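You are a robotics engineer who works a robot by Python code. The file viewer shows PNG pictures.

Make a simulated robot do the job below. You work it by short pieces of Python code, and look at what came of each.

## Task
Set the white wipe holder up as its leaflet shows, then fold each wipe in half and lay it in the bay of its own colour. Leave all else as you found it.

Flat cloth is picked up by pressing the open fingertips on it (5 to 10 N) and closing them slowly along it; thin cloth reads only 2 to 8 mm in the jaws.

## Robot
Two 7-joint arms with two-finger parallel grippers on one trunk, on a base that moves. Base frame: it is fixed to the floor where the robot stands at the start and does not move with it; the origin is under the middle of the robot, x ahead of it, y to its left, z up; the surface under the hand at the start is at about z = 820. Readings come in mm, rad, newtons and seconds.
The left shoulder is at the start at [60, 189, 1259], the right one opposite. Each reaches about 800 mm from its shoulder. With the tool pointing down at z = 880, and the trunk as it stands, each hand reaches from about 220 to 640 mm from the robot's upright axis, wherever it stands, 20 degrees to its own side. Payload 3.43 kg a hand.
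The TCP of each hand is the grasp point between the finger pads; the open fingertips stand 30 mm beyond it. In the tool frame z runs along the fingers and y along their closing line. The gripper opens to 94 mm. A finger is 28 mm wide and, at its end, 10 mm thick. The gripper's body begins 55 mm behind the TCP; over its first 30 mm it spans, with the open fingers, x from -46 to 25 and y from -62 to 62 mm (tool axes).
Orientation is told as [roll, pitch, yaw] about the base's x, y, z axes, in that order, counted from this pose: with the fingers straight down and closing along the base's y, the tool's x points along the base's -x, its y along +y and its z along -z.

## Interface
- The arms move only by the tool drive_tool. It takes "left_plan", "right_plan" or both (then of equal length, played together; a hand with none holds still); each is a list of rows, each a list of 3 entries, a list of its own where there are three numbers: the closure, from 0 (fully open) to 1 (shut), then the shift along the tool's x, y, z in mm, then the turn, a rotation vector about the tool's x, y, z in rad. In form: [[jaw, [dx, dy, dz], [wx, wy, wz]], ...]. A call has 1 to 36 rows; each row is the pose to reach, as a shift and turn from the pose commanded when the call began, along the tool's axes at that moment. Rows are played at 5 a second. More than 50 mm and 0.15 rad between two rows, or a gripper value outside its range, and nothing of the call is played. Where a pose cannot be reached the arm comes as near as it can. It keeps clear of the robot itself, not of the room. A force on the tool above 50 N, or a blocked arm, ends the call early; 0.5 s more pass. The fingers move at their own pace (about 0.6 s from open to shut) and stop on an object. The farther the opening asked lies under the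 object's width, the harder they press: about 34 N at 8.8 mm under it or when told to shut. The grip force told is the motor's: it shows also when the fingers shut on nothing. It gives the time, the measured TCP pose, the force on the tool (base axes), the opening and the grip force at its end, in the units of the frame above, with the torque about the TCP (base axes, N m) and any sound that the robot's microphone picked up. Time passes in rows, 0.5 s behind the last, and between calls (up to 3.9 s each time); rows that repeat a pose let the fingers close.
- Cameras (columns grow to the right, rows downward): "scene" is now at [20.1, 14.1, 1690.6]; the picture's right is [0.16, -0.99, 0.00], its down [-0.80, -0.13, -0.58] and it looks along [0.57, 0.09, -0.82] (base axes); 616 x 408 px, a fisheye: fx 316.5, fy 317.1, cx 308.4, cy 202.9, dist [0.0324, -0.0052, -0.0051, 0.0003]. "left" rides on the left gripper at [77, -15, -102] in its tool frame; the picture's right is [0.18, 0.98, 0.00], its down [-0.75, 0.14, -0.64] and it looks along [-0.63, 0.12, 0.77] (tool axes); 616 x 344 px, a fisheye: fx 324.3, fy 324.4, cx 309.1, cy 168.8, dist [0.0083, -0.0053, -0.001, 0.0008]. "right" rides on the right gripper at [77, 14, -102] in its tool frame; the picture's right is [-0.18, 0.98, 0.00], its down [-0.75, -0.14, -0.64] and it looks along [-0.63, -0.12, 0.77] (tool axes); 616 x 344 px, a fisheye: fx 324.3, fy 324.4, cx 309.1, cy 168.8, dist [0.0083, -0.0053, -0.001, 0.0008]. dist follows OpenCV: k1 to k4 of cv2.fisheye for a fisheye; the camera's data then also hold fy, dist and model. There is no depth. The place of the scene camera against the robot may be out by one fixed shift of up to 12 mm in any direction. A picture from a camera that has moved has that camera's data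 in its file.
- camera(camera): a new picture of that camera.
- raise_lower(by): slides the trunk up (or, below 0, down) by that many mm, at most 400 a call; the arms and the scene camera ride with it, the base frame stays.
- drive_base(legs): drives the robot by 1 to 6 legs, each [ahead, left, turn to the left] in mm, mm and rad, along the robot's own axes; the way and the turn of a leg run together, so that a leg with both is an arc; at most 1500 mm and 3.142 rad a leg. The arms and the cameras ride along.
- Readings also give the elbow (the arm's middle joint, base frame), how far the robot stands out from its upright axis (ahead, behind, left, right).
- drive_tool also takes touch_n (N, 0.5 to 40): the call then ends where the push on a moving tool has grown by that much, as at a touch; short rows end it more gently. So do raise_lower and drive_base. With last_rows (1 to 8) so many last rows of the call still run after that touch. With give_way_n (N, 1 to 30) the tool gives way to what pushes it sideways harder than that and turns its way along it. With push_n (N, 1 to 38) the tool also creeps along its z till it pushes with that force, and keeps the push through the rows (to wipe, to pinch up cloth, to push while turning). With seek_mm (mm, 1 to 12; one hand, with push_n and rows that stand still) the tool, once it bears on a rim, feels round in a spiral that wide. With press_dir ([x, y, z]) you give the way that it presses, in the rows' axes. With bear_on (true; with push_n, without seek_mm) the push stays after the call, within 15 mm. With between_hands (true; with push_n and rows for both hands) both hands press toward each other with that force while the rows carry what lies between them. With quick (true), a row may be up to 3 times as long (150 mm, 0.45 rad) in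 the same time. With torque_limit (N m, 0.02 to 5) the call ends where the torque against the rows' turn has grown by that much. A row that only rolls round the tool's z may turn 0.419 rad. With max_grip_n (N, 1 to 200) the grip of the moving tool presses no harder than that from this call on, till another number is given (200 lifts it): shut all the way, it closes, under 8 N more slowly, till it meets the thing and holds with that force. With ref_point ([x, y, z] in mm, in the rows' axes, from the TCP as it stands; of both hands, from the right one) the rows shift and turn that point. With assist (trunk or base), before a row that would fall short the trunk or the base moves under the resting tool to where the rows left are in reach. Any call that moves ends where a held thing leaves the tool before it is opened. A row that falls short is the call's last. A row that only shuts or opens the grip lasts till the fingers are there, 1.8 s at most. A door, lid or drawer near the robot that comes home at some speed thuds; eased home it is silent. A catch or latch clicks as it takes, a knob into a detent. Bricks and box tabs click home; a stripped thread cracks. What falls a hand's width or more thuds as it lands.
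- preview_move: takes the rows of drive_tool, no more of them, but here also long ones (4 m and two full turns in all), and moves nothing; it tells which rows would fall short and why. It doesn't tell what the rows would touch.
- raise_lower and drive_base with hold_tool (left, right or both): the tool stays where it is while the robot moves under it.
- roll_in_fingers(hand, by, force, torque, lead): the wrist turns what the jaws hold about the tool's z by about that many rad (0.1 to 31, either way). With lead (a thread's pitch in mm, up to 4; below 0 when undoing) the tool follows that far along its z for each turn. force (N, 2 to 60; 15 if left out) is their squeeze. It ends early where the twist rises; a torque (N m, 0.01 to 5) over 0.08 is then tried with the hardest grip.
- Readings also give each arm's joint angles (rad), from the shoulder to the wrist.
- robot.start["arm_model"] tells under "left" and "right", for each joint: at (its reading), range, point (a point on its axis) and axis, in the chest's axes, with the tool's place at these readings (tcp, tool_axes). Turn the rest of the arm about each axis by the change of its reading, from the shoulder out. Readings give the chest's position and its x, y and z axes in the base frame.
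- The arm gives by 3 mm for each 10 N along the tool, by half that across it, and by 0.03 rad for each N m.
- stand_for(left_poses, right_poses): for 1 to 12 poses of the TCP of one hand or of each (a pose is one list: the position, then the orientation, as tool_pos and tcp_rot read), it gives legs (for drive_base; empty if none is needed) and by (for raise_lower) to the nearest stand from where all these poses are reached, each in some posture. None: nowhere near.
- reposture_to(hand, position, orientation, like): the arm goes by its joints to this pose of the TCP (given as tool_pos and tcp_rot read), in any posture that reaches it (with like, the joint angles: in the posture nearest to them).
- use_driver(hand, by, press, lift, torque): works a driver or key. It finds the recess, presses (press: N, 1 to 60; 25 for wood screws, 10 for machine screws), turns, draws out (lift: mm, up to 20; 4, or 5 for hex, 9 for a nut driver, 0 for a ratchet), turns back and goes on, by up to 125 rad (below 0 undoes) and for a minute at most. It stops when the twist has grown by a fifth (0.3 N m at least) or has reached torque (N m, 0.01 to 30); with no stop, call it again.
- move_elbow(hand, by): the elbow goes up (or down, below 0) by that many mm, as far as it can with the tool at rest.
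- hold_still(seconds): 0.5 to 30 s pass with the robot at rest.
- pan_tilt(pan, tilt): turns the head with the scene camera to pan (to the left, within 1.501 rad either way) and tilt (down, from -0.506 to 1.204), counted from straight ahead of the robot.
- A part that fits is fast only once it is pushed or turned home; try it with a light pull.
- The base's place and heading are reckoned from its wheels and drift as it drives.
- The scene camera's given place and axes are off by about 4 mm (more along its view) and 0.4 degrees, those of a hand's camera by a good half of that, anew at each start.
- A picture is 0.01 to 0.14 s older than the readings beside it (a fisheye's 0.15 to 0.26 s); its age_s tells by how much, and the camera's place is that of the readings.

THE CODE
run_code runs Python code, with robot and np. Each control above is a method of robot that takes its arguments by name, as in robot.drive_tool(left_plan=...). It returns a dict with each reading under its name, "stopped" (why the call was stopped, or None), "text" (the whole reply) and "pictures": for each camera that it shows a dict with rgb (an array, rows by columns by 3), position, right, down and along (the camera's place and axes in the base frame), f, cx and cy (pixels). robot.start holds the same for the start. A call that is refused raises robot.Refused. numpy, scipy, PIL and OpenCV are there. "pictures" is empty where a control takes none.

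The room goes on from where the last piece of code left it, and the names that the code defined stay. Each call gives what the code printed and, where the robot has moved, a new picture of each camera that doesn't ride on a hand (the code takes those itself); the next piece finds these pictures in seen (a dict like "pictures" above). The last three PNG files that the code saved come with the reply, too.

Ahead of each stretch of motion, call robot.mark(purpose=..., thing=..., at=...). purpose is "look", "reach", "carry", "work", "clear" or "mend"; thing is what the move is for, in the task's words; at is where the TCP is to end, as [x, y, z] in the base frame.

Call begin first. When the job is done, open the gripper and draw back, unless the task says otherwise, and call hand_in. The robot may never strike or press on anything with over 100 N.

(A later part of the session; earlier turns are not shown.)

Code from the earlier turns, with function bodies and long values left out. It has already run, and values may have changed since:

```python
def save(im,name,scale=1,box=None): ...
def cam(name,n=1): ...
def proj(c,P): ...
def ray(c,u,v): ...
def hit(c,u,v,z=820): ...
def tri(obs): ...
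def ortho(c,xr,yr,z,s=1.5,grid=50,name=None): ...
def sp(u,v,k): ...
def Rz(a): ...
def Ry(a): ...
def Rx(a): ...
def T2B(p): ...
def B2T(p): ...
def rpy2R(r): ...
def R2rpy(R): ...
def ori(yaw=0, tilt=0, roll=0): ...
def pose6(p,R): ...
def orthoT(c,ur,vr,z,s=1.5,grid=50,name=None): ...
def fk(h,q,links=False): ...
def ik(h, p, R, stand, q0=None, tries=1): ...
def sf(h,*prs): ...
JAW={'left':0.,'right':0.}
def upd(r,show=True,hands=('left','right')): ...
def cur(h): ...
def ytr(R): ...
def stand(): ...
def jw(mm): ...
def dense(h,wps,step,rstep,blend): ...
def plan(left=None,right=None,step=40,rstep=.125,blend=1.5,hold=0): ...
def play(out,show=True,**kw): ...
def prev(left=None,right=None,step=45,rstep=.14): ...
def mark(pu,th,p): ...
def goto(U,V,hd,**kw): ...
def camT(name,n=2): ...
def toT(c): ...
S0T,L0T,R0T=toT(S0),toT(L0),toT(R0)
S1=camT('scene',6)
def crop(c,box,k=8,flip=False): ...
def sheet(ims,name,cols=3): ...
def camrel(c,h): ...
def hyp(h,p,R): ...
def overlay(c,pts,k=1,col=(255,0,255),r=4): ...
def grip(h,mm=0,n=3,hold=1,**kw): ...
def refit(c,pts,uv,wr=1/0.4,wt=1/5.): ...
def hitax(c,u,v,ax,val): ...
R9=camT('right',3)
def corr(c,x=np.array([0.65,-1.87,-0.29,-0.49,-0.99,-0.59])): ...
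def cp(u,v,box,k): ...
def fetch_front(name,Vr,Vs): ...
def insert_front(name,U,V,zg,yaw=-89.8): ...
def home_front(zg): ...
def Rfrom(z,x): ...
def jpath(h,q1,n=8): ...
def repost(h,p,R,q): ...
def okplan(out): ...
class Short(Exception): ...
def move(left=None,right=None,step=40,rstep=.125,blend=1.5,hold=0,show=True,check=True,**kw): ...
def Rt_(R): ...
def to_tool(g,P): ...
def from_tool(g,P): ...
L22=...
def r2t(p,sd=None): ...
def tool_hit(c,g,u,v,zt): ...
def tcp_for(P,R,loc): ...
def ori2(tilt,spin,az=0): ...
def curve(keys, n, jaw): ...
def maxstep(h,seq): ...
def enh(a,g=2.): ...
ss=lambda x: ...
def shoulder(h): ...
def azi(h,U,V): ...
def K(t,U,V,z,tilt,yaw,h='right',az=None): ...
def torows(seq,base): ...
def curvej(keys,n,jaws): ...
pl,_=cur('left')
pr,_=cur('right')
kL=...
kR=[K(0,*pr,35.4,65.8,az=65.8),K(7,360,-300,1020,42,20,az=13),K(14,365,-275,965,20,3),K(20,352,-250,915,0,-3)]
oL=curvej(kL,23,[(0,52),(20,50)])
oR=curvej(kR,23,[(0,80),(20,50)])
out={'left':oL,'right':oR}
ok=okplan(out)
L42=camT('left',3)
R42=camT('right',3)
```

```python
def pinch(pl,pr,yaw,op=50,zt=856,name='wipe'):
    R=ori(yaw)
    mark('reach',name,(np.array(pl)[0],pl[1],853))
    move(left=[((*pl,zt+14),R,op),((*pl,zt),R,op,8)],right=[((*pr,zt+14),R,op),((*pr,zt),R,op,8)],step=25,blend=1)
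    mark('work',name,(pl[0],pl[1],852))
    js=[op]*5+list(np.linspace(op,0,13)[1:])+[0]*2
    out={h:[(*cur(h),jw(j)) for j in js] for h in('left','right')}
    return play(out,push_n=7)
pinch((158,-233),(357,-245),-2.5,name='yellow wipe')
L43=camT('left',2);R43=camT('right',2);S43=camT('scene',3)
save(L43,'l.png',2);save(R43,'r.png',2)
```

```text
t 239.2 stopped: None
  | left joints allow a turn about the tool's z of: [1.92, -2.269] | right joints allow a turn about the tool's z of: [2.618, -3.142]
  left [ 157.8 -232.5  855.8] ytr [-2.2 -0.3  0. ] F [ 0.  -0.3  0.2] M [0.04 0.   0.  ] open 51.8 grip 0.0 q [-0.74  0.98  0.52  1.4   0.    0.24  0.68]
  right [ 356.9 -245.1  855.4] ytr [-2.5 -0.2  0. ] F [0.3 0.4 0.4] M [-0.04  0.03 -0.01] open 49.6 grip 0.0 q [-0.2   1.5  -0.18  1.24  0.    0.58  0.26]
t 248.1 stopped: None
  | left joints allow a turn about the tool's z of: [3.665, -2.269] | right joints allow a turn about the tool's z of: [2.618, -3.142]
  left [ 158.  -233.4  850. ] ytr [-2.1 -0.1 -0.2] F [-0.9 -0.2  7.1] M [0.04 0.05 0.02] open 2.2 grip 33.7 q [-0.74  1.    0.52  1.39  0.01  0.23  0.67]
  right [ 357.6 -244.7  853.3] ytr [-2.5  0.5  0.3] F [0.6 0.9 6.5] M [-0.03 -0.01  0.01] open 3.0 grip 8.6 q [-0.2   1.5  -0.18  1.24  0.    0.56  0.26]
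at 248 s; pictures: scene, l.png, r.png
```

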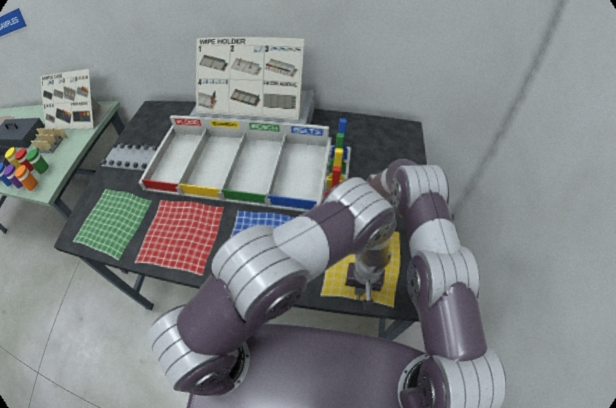

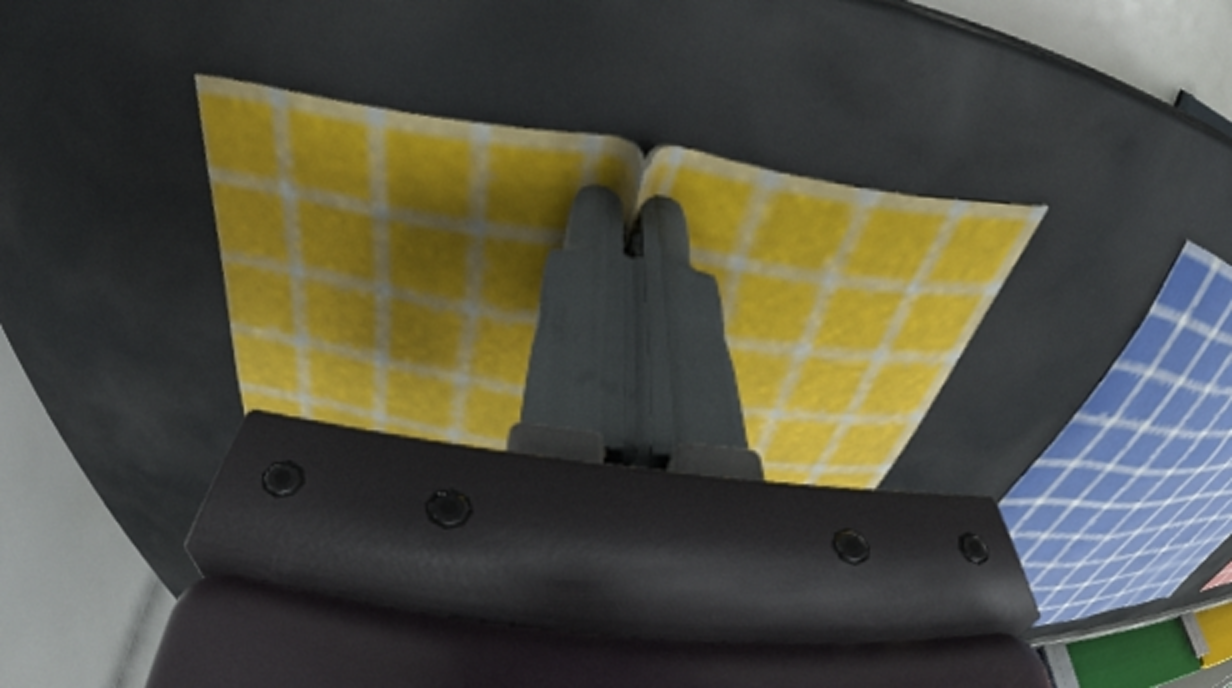

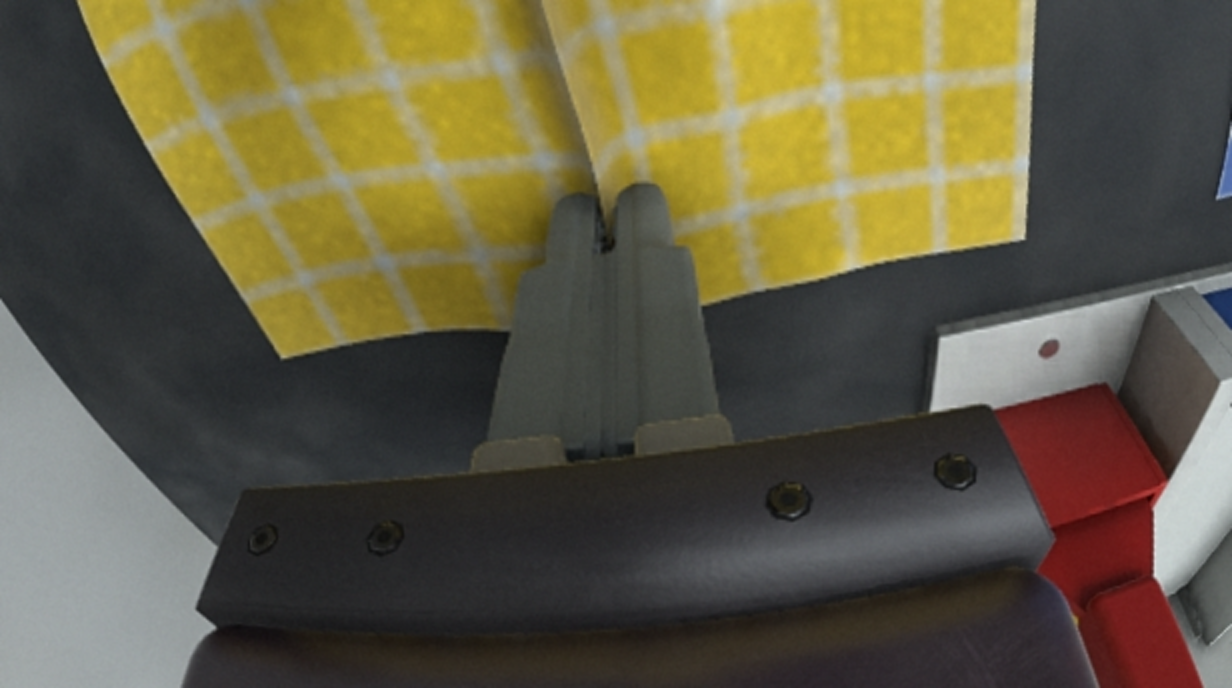

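```python
pl,Rl=cur('left');pr,Rr=cur('right')
def pair(c,half,yaw,zl=0,zr=0):
    d=np.array([np.cos(np.radians(yaw)),np.sin(np.radians(yaw)),0]);c=np.array(c,float)
    return (c-half*d+[0,0,zl],ori(yaw)),(c+half*d+[0,0,zr],ori(yaw))
half=np.linalg.norm((pr-pl)[:2])/2;c0=(pl+pr)/2;print(half)
a1,b1=pair((c0[0],c0[1],880),half,-3.2,-1.5,1.5);a2,b2=pair((c0[0],c0[1],1025),half,1,-1.5,1.5)
mark('work','yellow wipe',(c0[0],c0[1],1025))
move(left=[(pl+[0,0,.1],Rl,0,.1),a1+(0,12),a2],right=[(pr+[0,0,.1],Rr,0,.1),b1+(0,12),b2],step=22,blend=1)
L44=camT('left',2);R44=camT('right',2);S44=camT('scene',3)
save(L44,'l.png',2);save(R44,'r.png',2)
```

```text
99.97922284154843
t 250.8 stopped: None
  | left joints allow a turn about the tool's z of: [3.665, -2.269] | right joints allow a turn about the tool's z of: [2.793, -3.142]
  left [ 157.3 -240.7 1021.2] ytr [0.6 0.1 0.2] F [ 1.8 -0.1  0. ] M [ 0.04 -0.02 -0.02] open 2.2 grip 34.0 q [-0.75  0.54  0.44  1.66 -0.01  0.5   0.76]
  right [ 358.2 -236.6 1022.4] ytr [ 0.8 -0.6  0. ] F [-1.7  0.3  0.1] M [-0.05  0.04 -0.01] open 3.0 grip 8.7 q [-0.22  1.1  -0.21  1.46  0.    0.79  0.22]
at 252 s; pictures: scene, l.png, r.png
```

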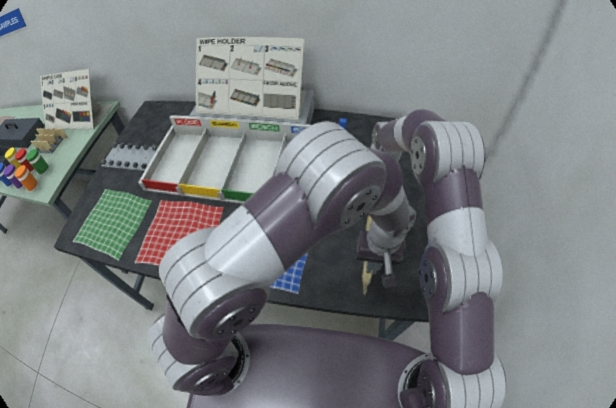

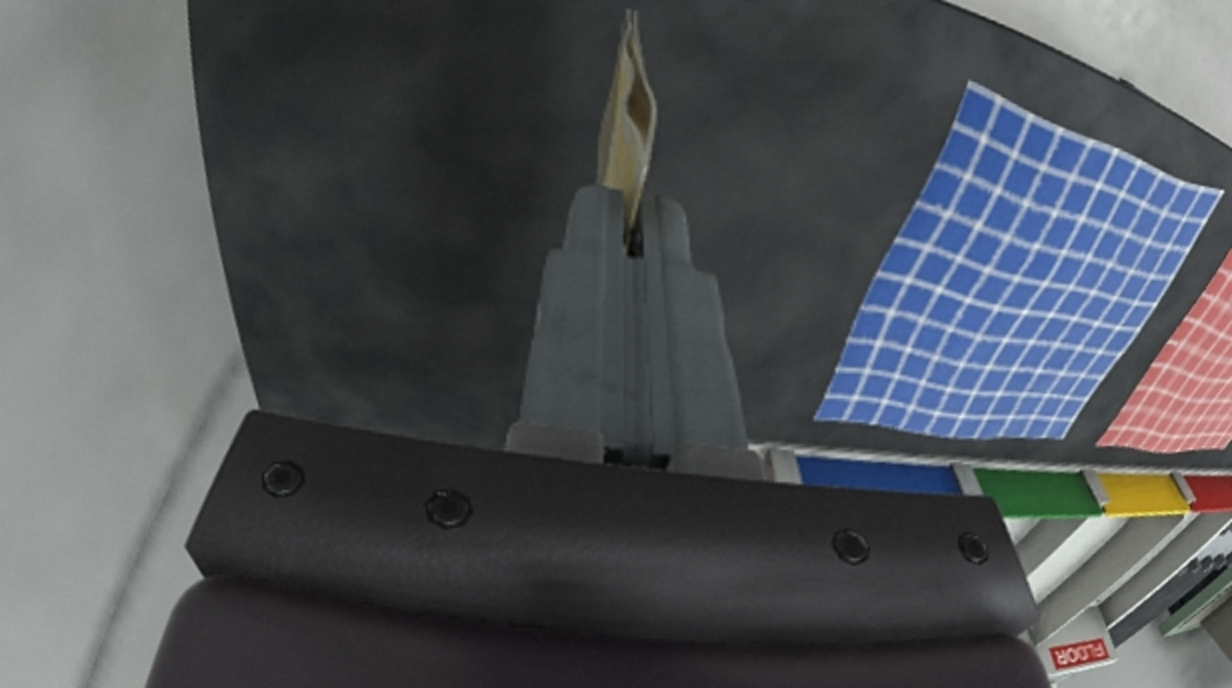

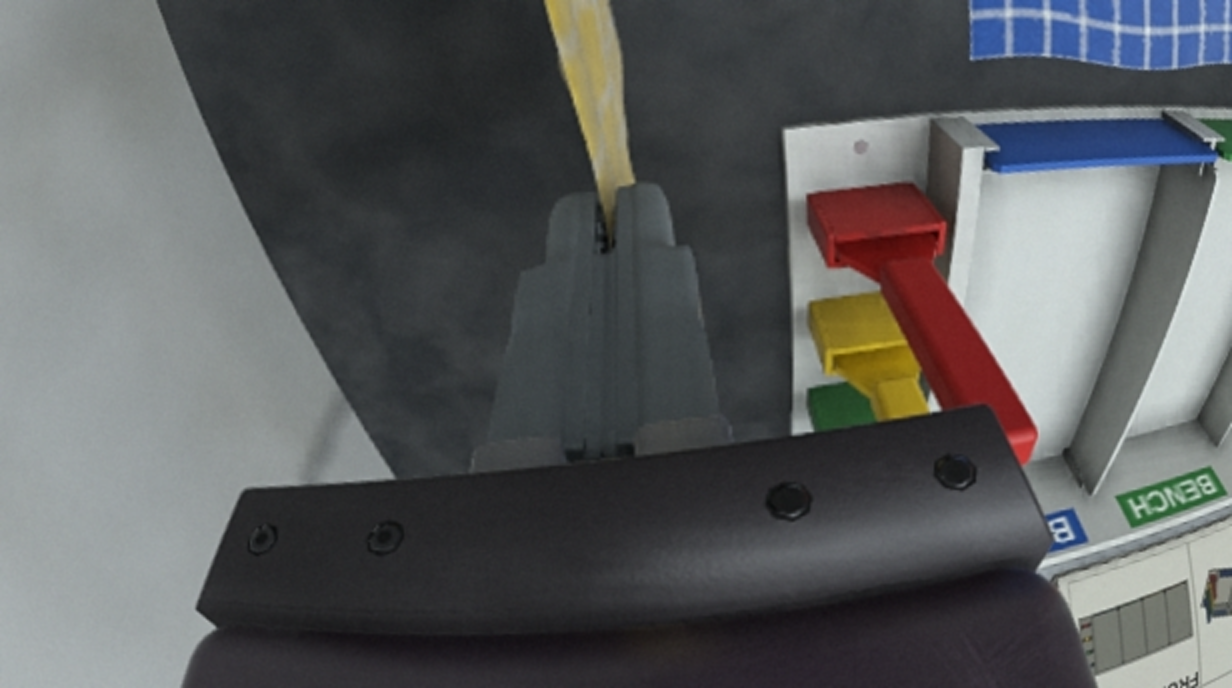

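```python
print(tri([(S0T,*sp(996,501,3)),(S1,351.3,203.3)]), tri([(L22,*sp(174,84,2)),(R9,*sp(1040,445,2))]))
def goto2(pts):
    s=stand();legs=[];last=np.array(s[:2])
    for P in pts:
        d=Rz(-np.radians(s[2]))@np.r_[np.array(P)-last,0];legs.append([float(d[0]),float(d[1]),0.]);last=np.array(P)
    r=upd(robot.drive_base(legs=legs));print('stand',np.round(stand(),1));return r
mark('carry','yellow wipe',(556,262,1022))
goto2([(-185,70),(105,332)])
L45=camT('left',3);R45=camT('right',3);S45=camT('scene',3)
save(L45,'l.png',2);save(R45,'r.png',2)
```

```text
(array([699.52501326, -83.48184992, 935.02973698]), [array([-0., -0.]), array([0., 0.])]) (array([721.55390235, 586.11715657, 922.77945532]), [array([ 1.8, -1.9]), array([-0.5,  1.1])])
t 256.5 stopped: None
  left [ 457.2  264.6 1021.2] ytr [1.1 0.1 0.1] F [ 1.8 -0.   0. ] M [ 0.04 -0.07 -0.02] open 2.2 grip 33.8 q [-0.75  0.54  0.44  1.66 -0.01  0.5   0.76]
  right [ 658.   269.9 1022.4] ytr [ 1.7 -0.7 -0.3] F [-1.8  0.4  0.2] M [-0.09  0.08 -0.01] open 3.0 grip 8.0 q [-0.22  1.1  -0.21  1.46 -0.    0.8   0.22]
stand [ 105.3  336.     1.3 1251.3]
at 257 s; pictures: scene, l.png, r.png
```

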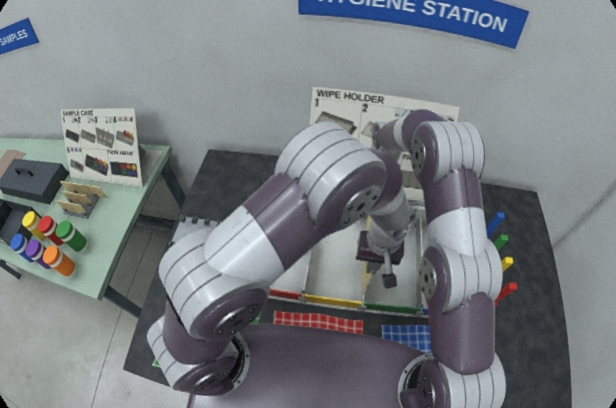

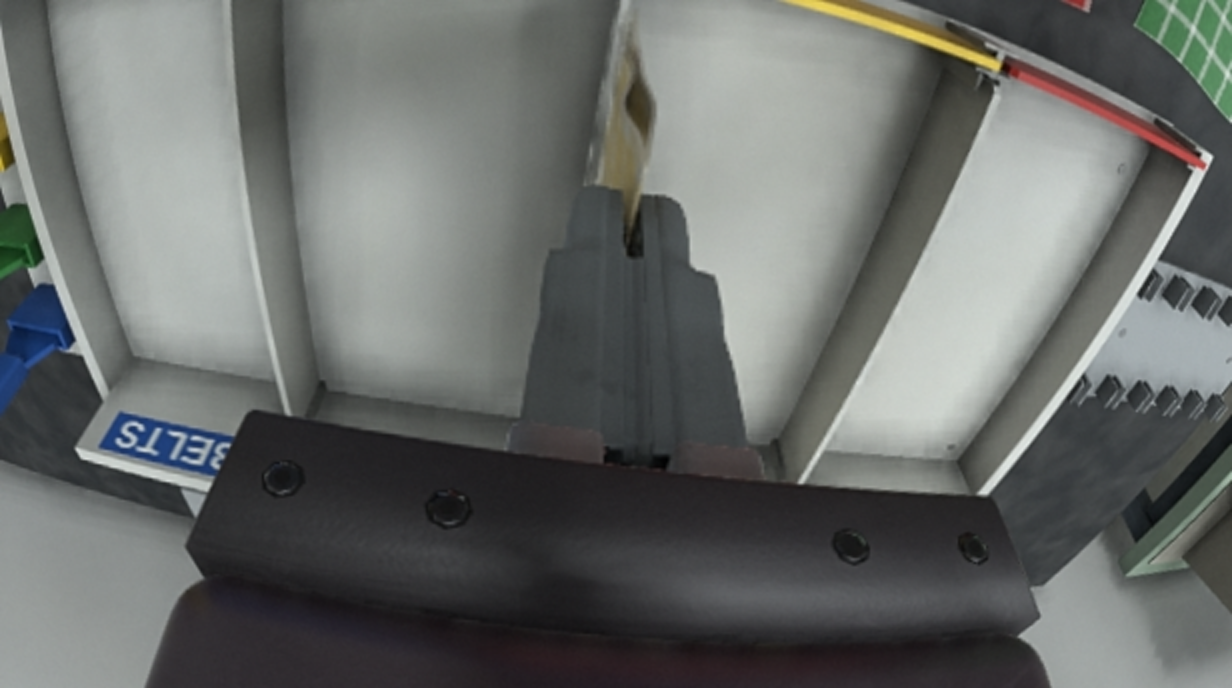

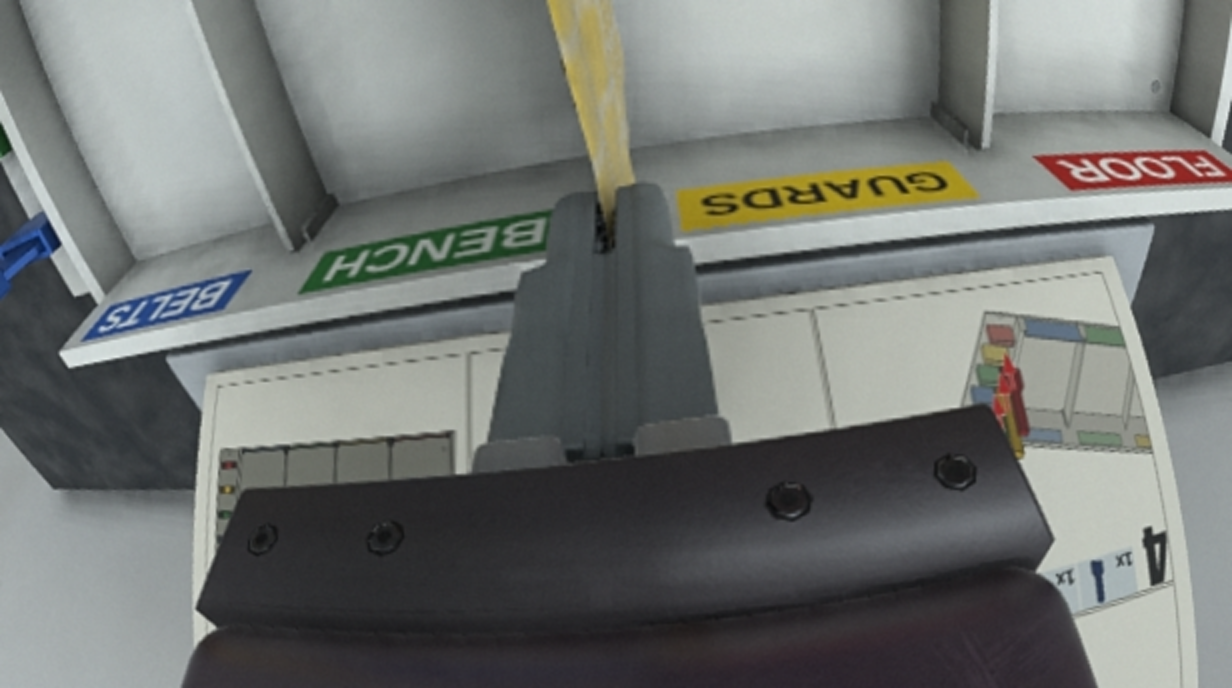

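```python
print('L left divider top',[np.round(hit(L45,*sp(u,v,2),876),1) for u,v in[(995,92),(900,305),(806,480)]])
print('L right-next divider top',[np.round(hit(L45,*sp(u,v,2),876),1) for u,v in[(228,10),(262,300),(290,410)]])
print('L front top',np.round(hit(L45,*sp(900,30,2),876),1),'floor/back',np.round(hit(L45,*sp(420,403,2),826),1))
print('R left div',[np.round(hit(R45,*sp(u,v,2),878),1) for u,v in[(993,10),(987,147)]],'next',[np.round(hit(R45,*sp(u,v,2),878),1) for u,v in[(196,10),(290,248)]])
print('R floor/back',[np.round(hit(R45,*sp(u,v,2),828),1) for u,v in[(480,176),(780,127),(900,118)]])
for z in (918,923,928): print(z,[np.round(hit(R45,*sp(u,v,2),z),1) for u,v in[(800,220),(1000,200)]])
```

```text
L left divider top [array([415.1, 421.4, 876. ]), array([533.2, 426.2, 876. ]), array([676.2, 432.8, 876. ])]
L right-next divider top [array([443.5,  97.8, 876. ]), array([595.2, 101.7, 876. ]), array([679.1, 106.1, 876. ])]
L front top [405.2 367.2 876. ] floor/back [707.6 178.6 826. ]
R left div [array([633.9, 426.8, 878. ]), array([696.9, 429.4, 878. ])] next [array([578.1, 101.5, 878. ]), array([701.3, 100.6, 878. ])]
R floor/back [array([705.6, 189.9, 828. ]), array([701.4, 342. , 828. ]), array([701.3, 405.4, 828. ])]
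918 [array([702.8, 330.7, 918. ]), array([701.7, 415.3, 918. ])]
923 [array([699.9, 329.5, 923. ]), array([698.8, 412.2, 923. ])]
928 [array([697. , 328.4, 928. ]), array([695.9, 409. , 928. ])]
at 257 s; pictures: none, as the robot has not moved
```

```python
def lay(Ul,Vl,Ur,Vr,yaw,sgn=1,zl=856,zr=859,name='wipe',end=102):
    prof=[(0,140,25),(0,108,16),(14,97,12),(35,80,12),(60,56,12),(85,28,12),(end,8,10)]
    R=ori(yaw);s=np.sin(np.radians(yaw))
    LW=[((Ul-sgn*x*s,Vl+sgn*x,zl+h),R,0,v) for x,h,v in prof];RW=[((Ur-sgn*x*s,Vr+sgn*x,zr+h),R,0,v) for x,h,v in prof]
    mark('carry',name,LW[-1][0])
    out=plan(LW,RW,blend=1.2)
    if not okplan(out): raise Short()
    return play(out)
lay(454,274,652.5,279.5,1.6,name='yellow wipe')
L46=camT('left',2);R46=camT('right',2)
save(L46,'l.png',2);save(R46,'r.png',2)
```

```text
t 261.6 stopped: None
  | left joints allow a turn about the tool's z of: [0.698, -1.571] | right joints allow a turn about the tool's z of: [2.443, -3.316]
  left [449.8 375.8 864.9] ytr [1.6 0.1 0.2] F [-0.2  0.2  1.7] M [ 0.02 -0.02 -0.02] open 2.2 grip 34.0 q [-0.51  0.79  0.7   1.59 -0.09  0.06  0.61]
  right [649.3 380.9 867.2] ytr [ 1.7  0.1 -0.2] F [0.1 0.6 0.4] M [-0.08  0.02 -0.02] open 3.0 grip 8.1 q [-0.43  1.57 -0.21  1.03 -0.    0.74  0.43]
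at 262 s; pictures: scene, l.png, r.png
```

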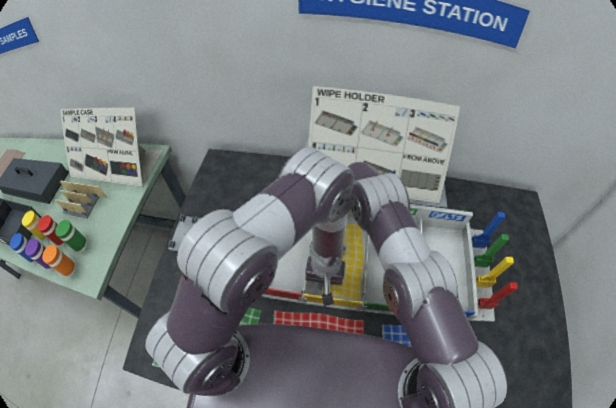

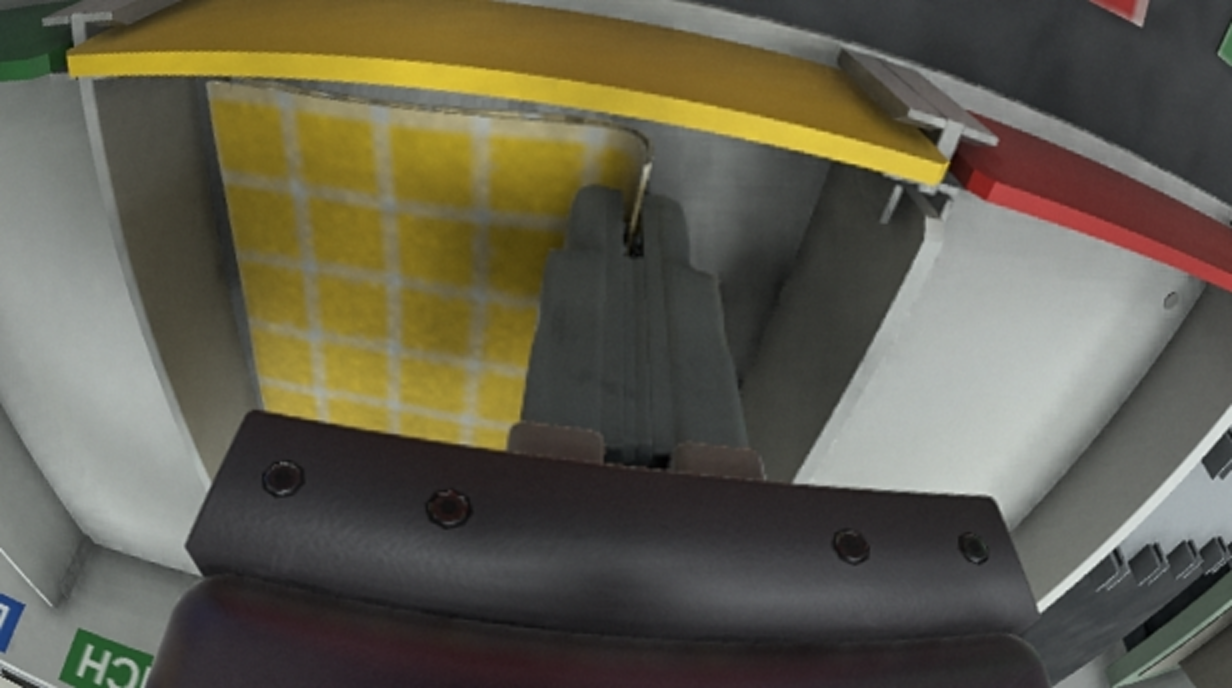

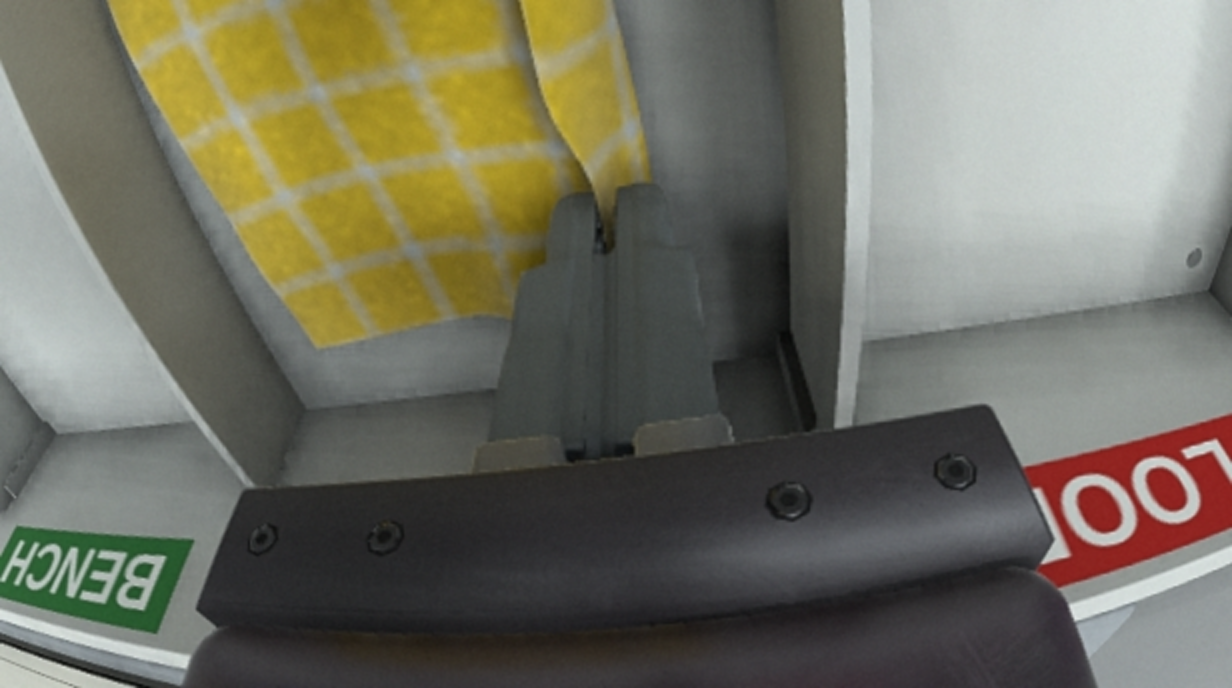

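```python
import inspect
print(cur('left'),cur('right'),stand(),JAW)
cl=camT('left');cr=camT('right');cs=camT('scene')
from PIL import Image
Image.fromarray(np.vstack([cl['rgb'],cr['rgb']])).resize((1232,1376)).save('h.png')
Image.fromarray(cs['rgb']).resize((1232,816)).save('s.png')
```

```text
(array([449.79929084, 375.77121757, 864.9       ]), array([[-0.97739918, -0.21139918,  0.00110922],
       [-0.21139263,  0.97739162,  0.00433238],
       [-0.002     ,  0.00399998, -0.99999   ]])) (array([649.33904232, 380.85231799, 867.2       ]), array([[-0.97697444, -0.21334061,  0.00259398],
       [-0.213347  ,  0.97697328, -0.00250423],
       [-0.002     , -0.00299999, -0.9999935 ]])) (np.float64(105.18110756376716), np.float64(335.88352834228004), np.float64(1.317522138721122), 1248.5) {'left': 1.0, 'right': 1.0}
at 262 s; pictures: h.png, s.png
```

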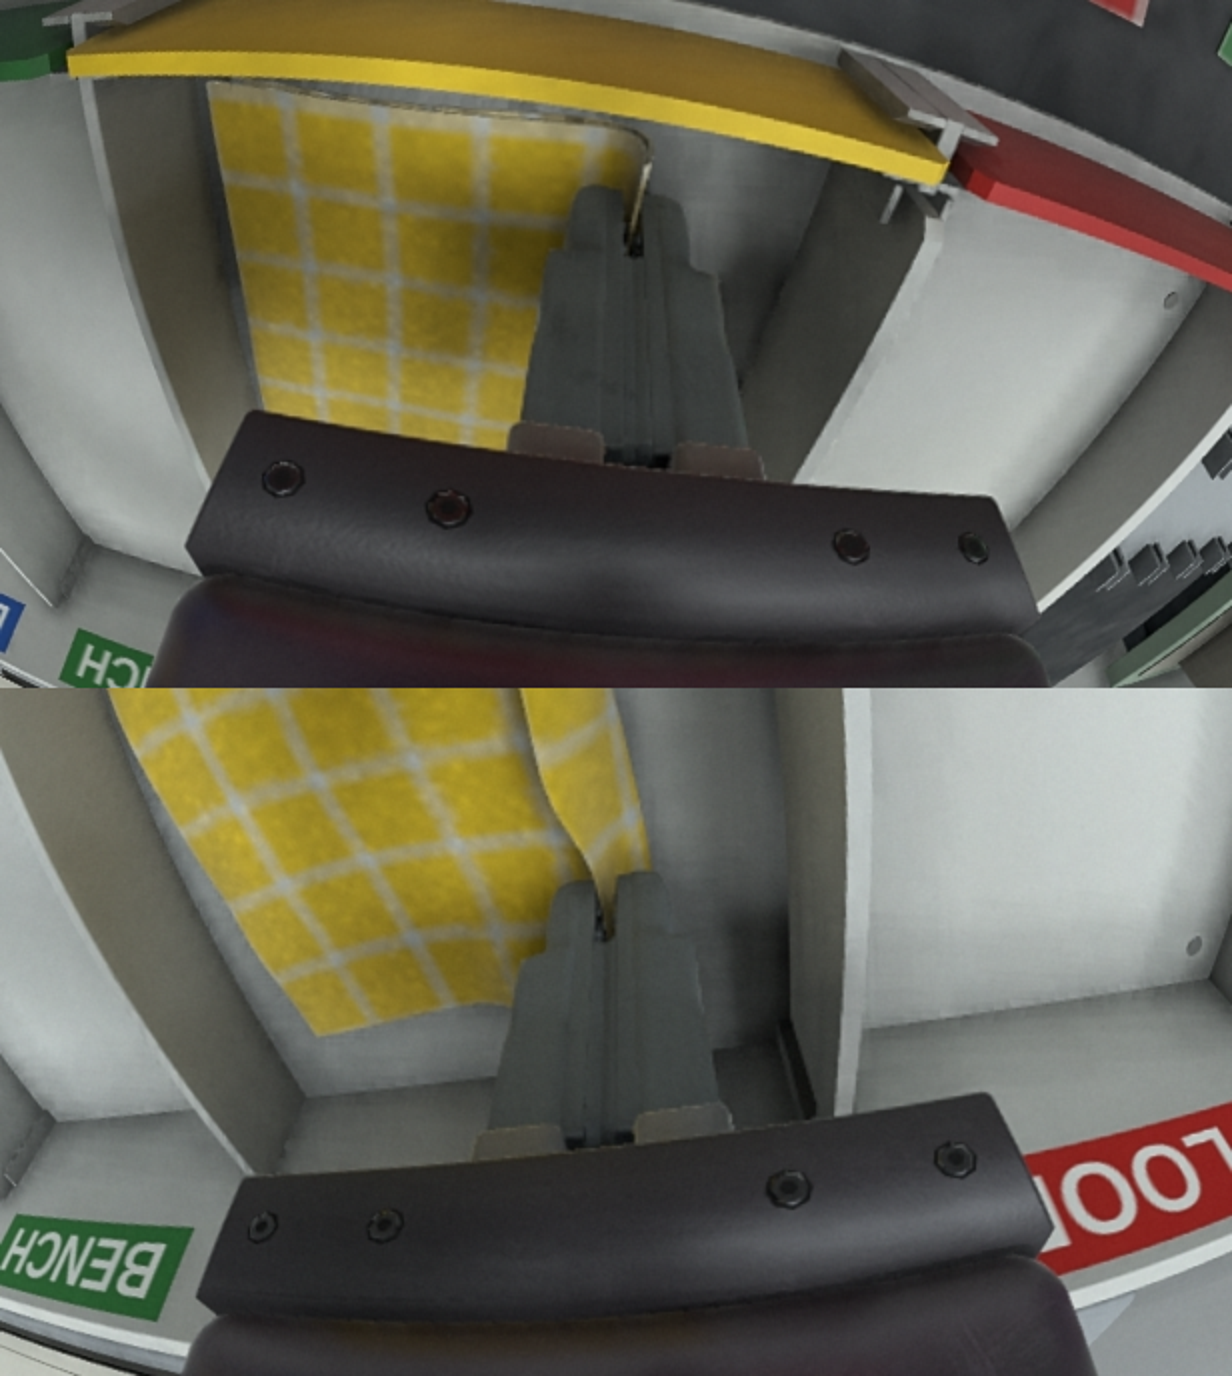

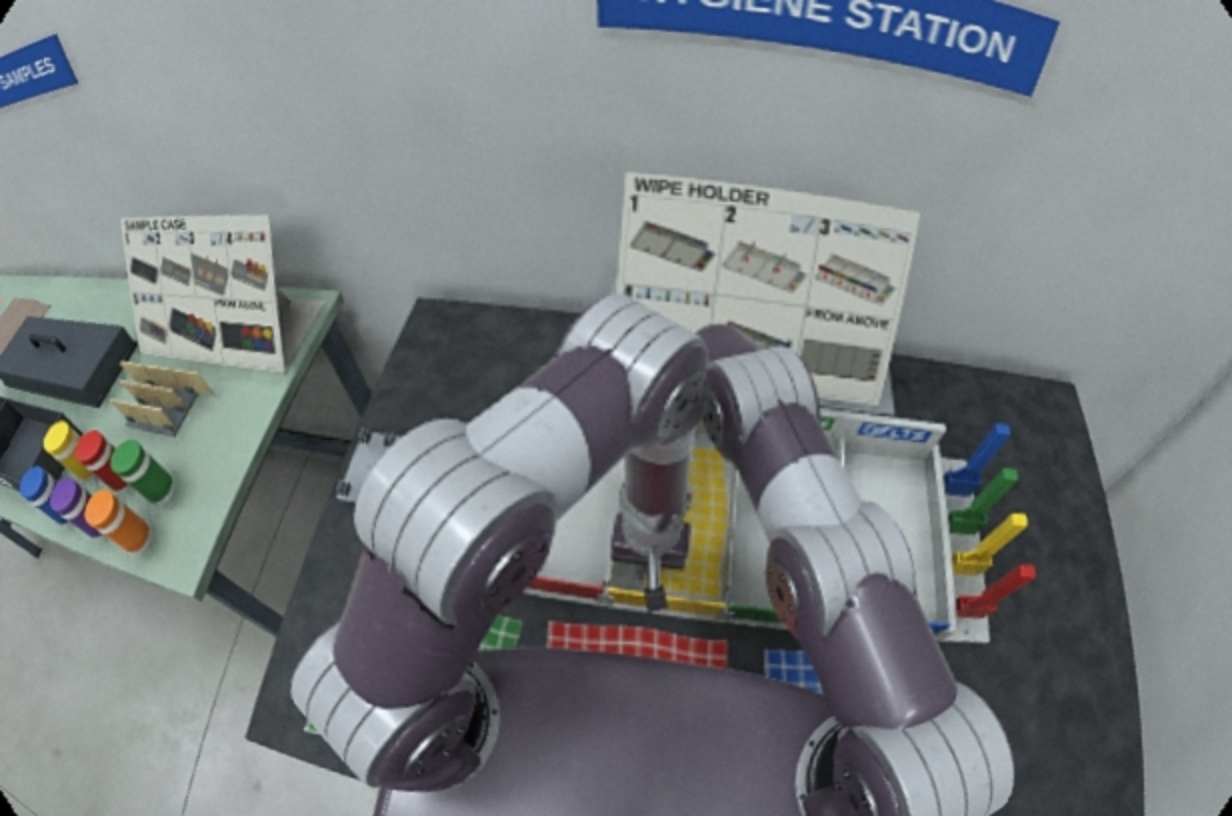

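```python
def release(name,sgn=1,dv=15,op=14,ztop=985):
    W={}
    for h in('left','right'):
        p,R=cur(h)
        d=lambda v,z:p+np.array([0,sgn*v,z])
        W[h]=[(d(2,.5),R,op,1.0),(d(6,1.5),R,op,2.5),(d(dv-1,5),R,op,4),(d(dv,24),R,op,8),(d(dv,55),R,op+4,20),(np.r_[d(dv,0)[:2],ztop],R,50,35)]
    mark('clear',name,W['left'][-1][0])
    out=plan(W['left'],W['right'],blend=1.0)
    return out
out=release('yellow wipe')
for a,b in zip(out['left'],out['right']): print(np.round(a[0],1),np.round(b[0],1),round(94*(1-a[2]),1))
print(okplan(out))
```

```text
[449.8 376.2 865. ] [649.3 381.3 867.3] 3.2
[449.8 377.2 865.3] [649.3 382.3 867.5] 9.9
[449.8 378.7 865.6] [649.3 383.7 867.9] 13.9
[449.8 381.1 866.2] [649.3 386.1 868.5] 14.0
[449.8 384.2 867.5] [649.3 389.2 869.7] 14.0
[449.8 387.8 869. ] [649.3 392.8 871.3] 14.0
[449.8 389.9 873.4] [649.3 395.  875.5] 14.0
[449.8 390.4 881.2] [649.3 395.4 883.1] 14.0
[449.8 390.7 890.7] [649.3 395.8 892.4] 14.4
[449.8 390.8 908.6] [649.3 395.9 909.9] 16.5
[449.8 390.8 934.4] [649.3 395.9 934.8] 25.2
[449.8 390.8 968.3] [649.3 395.9 968.4] 41.8
[449.8 390.8 985. ] [649.3 395.9 985. ] 50.0
True
at 262 s; pictures: scene
```

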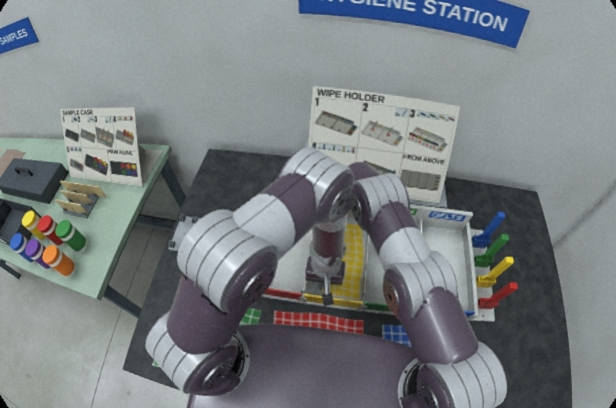

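```python
def fixj(out,op=14):
    for h in out: out[h]=[(p,R,min(j,jw(op))) for p,R,j in out[h]]
    return out
out=fixj(out)
r=play(out)
def both(n='h.png'):
    global cl,cr
    cl=camT('left');cr=camT('right')
    Image.fromarray(np.vstack([cl['rgb'],cr['rgb']])).resize((1232,1376)).save(n)
both()
```

```text
t 269.5 stopped: None
  | left joints allow a turn about the tool's z of: [3.491, -2.443] | right joints allow a turn about the tool's z of: [2.443, -3.316]
  left [450.1 392.2 984.5] ytr [ 1.6 -0.   0.1] F [-0.4 -0.3  0.3] M [ 0.06 -0.04  0.  ] open 50.3 grip 0.1 q [-0.46  0.43  0.61  1.87 -0.01  0.24  0.48]
  right [649.1 394.9 984.6] ytr [1.7 0.2 0. ] F [0.2 0.5 0. ] M [-0.08  0.02 -0.01] open 50.0 grip 0.1 q [-0.45  1.28 -0.22  1.22 -0.    0.86  0.45]
at 270 s; pictures: scene, h.png
```

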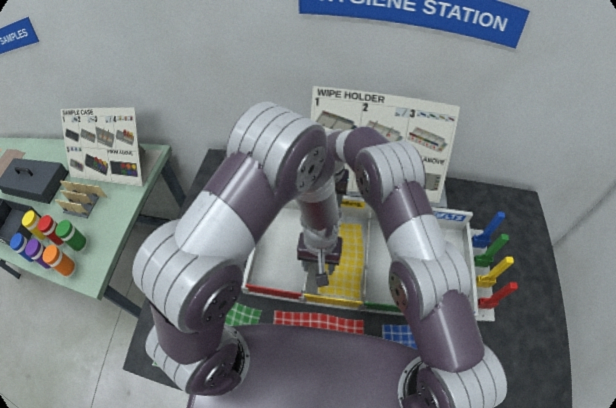

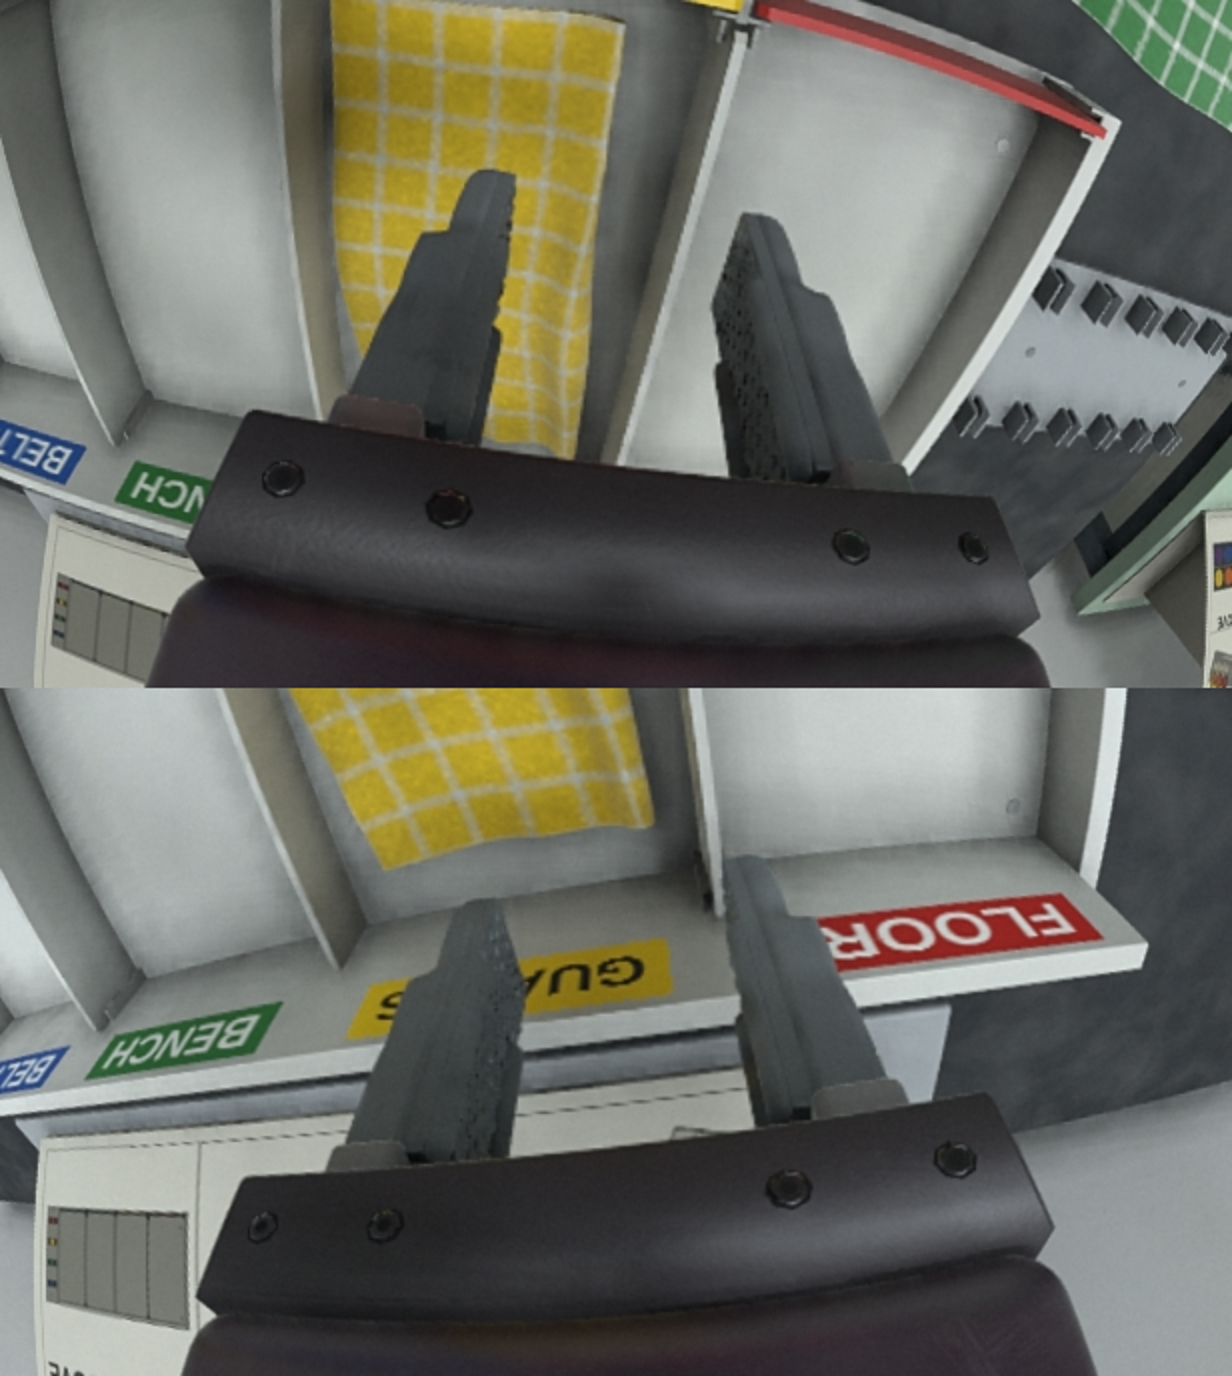

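```python
a=ortho(cl,(380,720),(230,620),828,2.0,20);b=ortho(cr,(380,720),(230,620),828,2.0,20)
Image.fromarray(np.hstack([a,b])).save('o.png')
cs=camT('scene');ortho(cs,(80,730),(-150,820),824,1.4,50,'o2.png')
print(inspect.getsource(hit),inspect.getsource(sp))
```

```text
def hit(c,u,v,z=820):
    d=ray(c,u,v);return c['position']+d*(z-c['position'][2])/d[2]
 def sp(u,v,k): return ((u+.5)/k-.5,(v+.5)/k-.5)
at 270 s; pictures: o.png, o2.png
```

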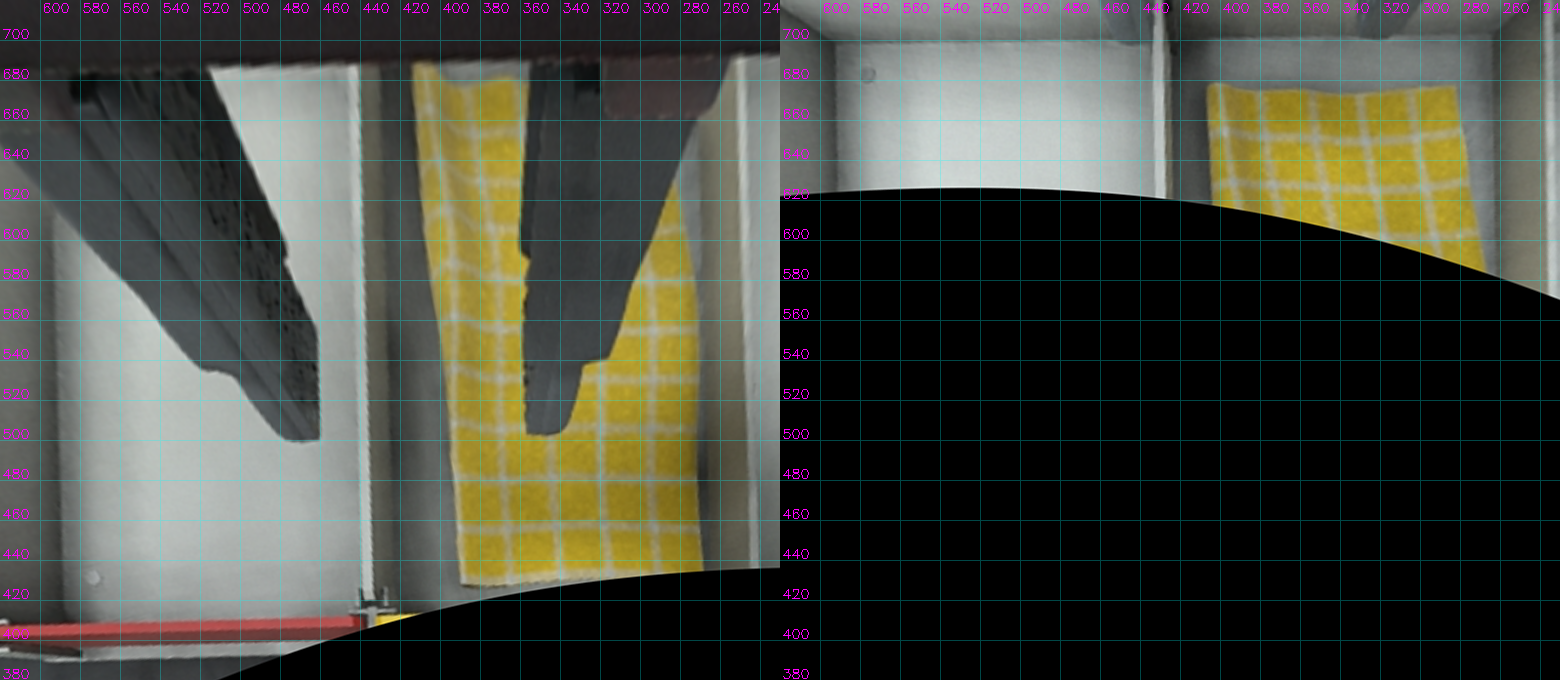

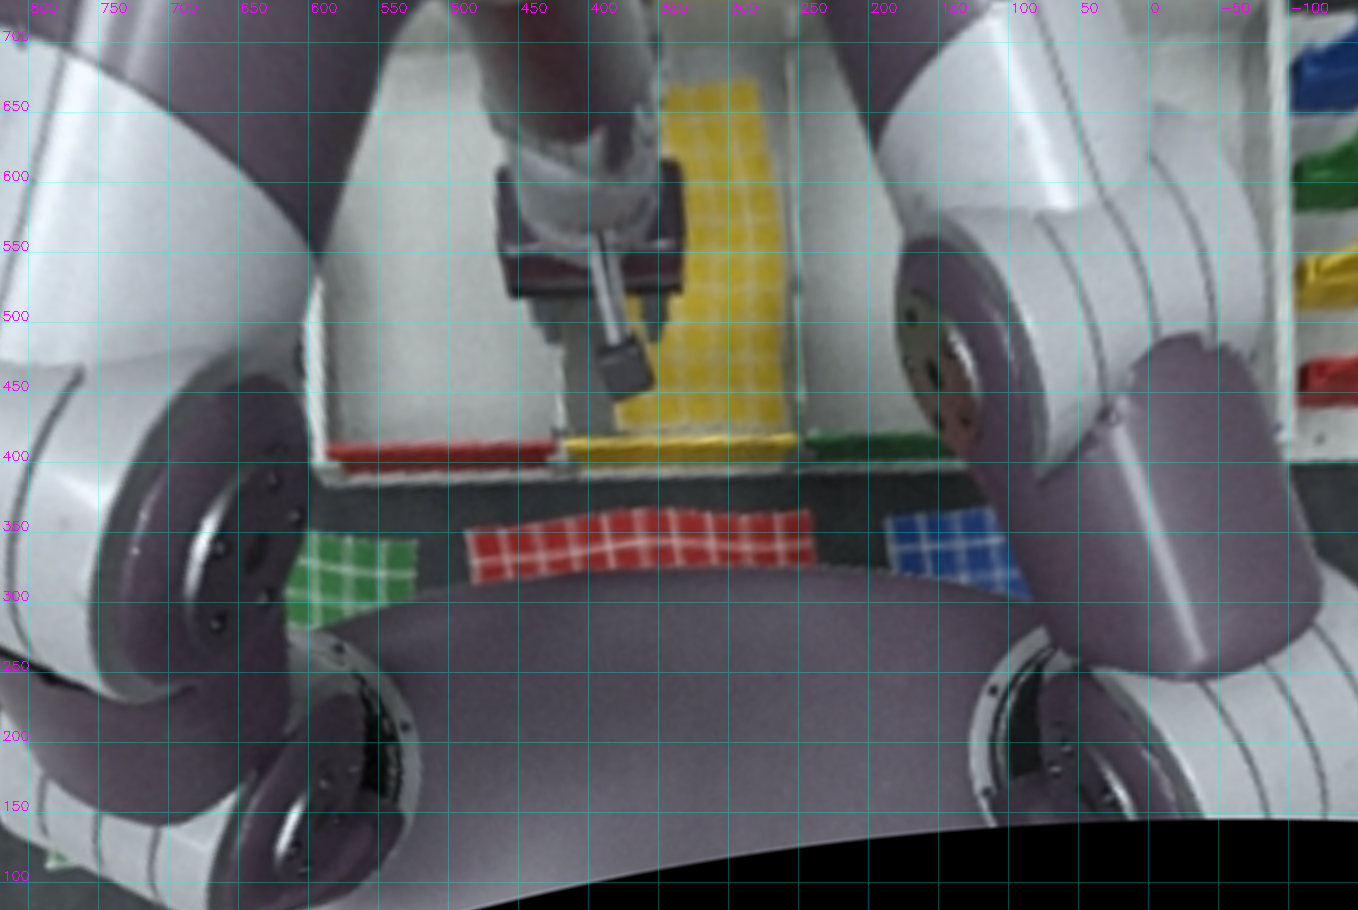

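```python
mark('reach','red wipe',(155,486,985))
goto2([(-190,430)])
cs=camT('scene');ortho(cs,(60,420),(150,820),823,2.0,20,'o2.png')
both()
print(cur('left')[0],cur('right')[0])
```

```text
t 271.8 stopped: None
  left [157.1 486.9 983.3] ytr [ 1.6 -0.2  0.2] F [-0.3 -0.3 -0.2] M [ 0.02 -0.05  0.  ] open 50.3 grip 0.2 q [-0.46  0.43  0.61  1.86 -0.01  0.24  0.48]
  right [355.8 490.4 983.2] ytr [ 1.8 -0.   0.1] F [0.2 0.3 0. ] M [-0.07  0.01 -0.01] open 50.0 grip 0.2 q [-0.45  1.29 -0.22  1.21 -0.    0.86  0.45]
stand [-198.1  431.9    1.6 1248.7]
[157.1478146  486.90124704 983.3       ] [355.78508756 490.42172818 983.2       ]
at 272 s; pictures: scene, o2.png, h.png
```

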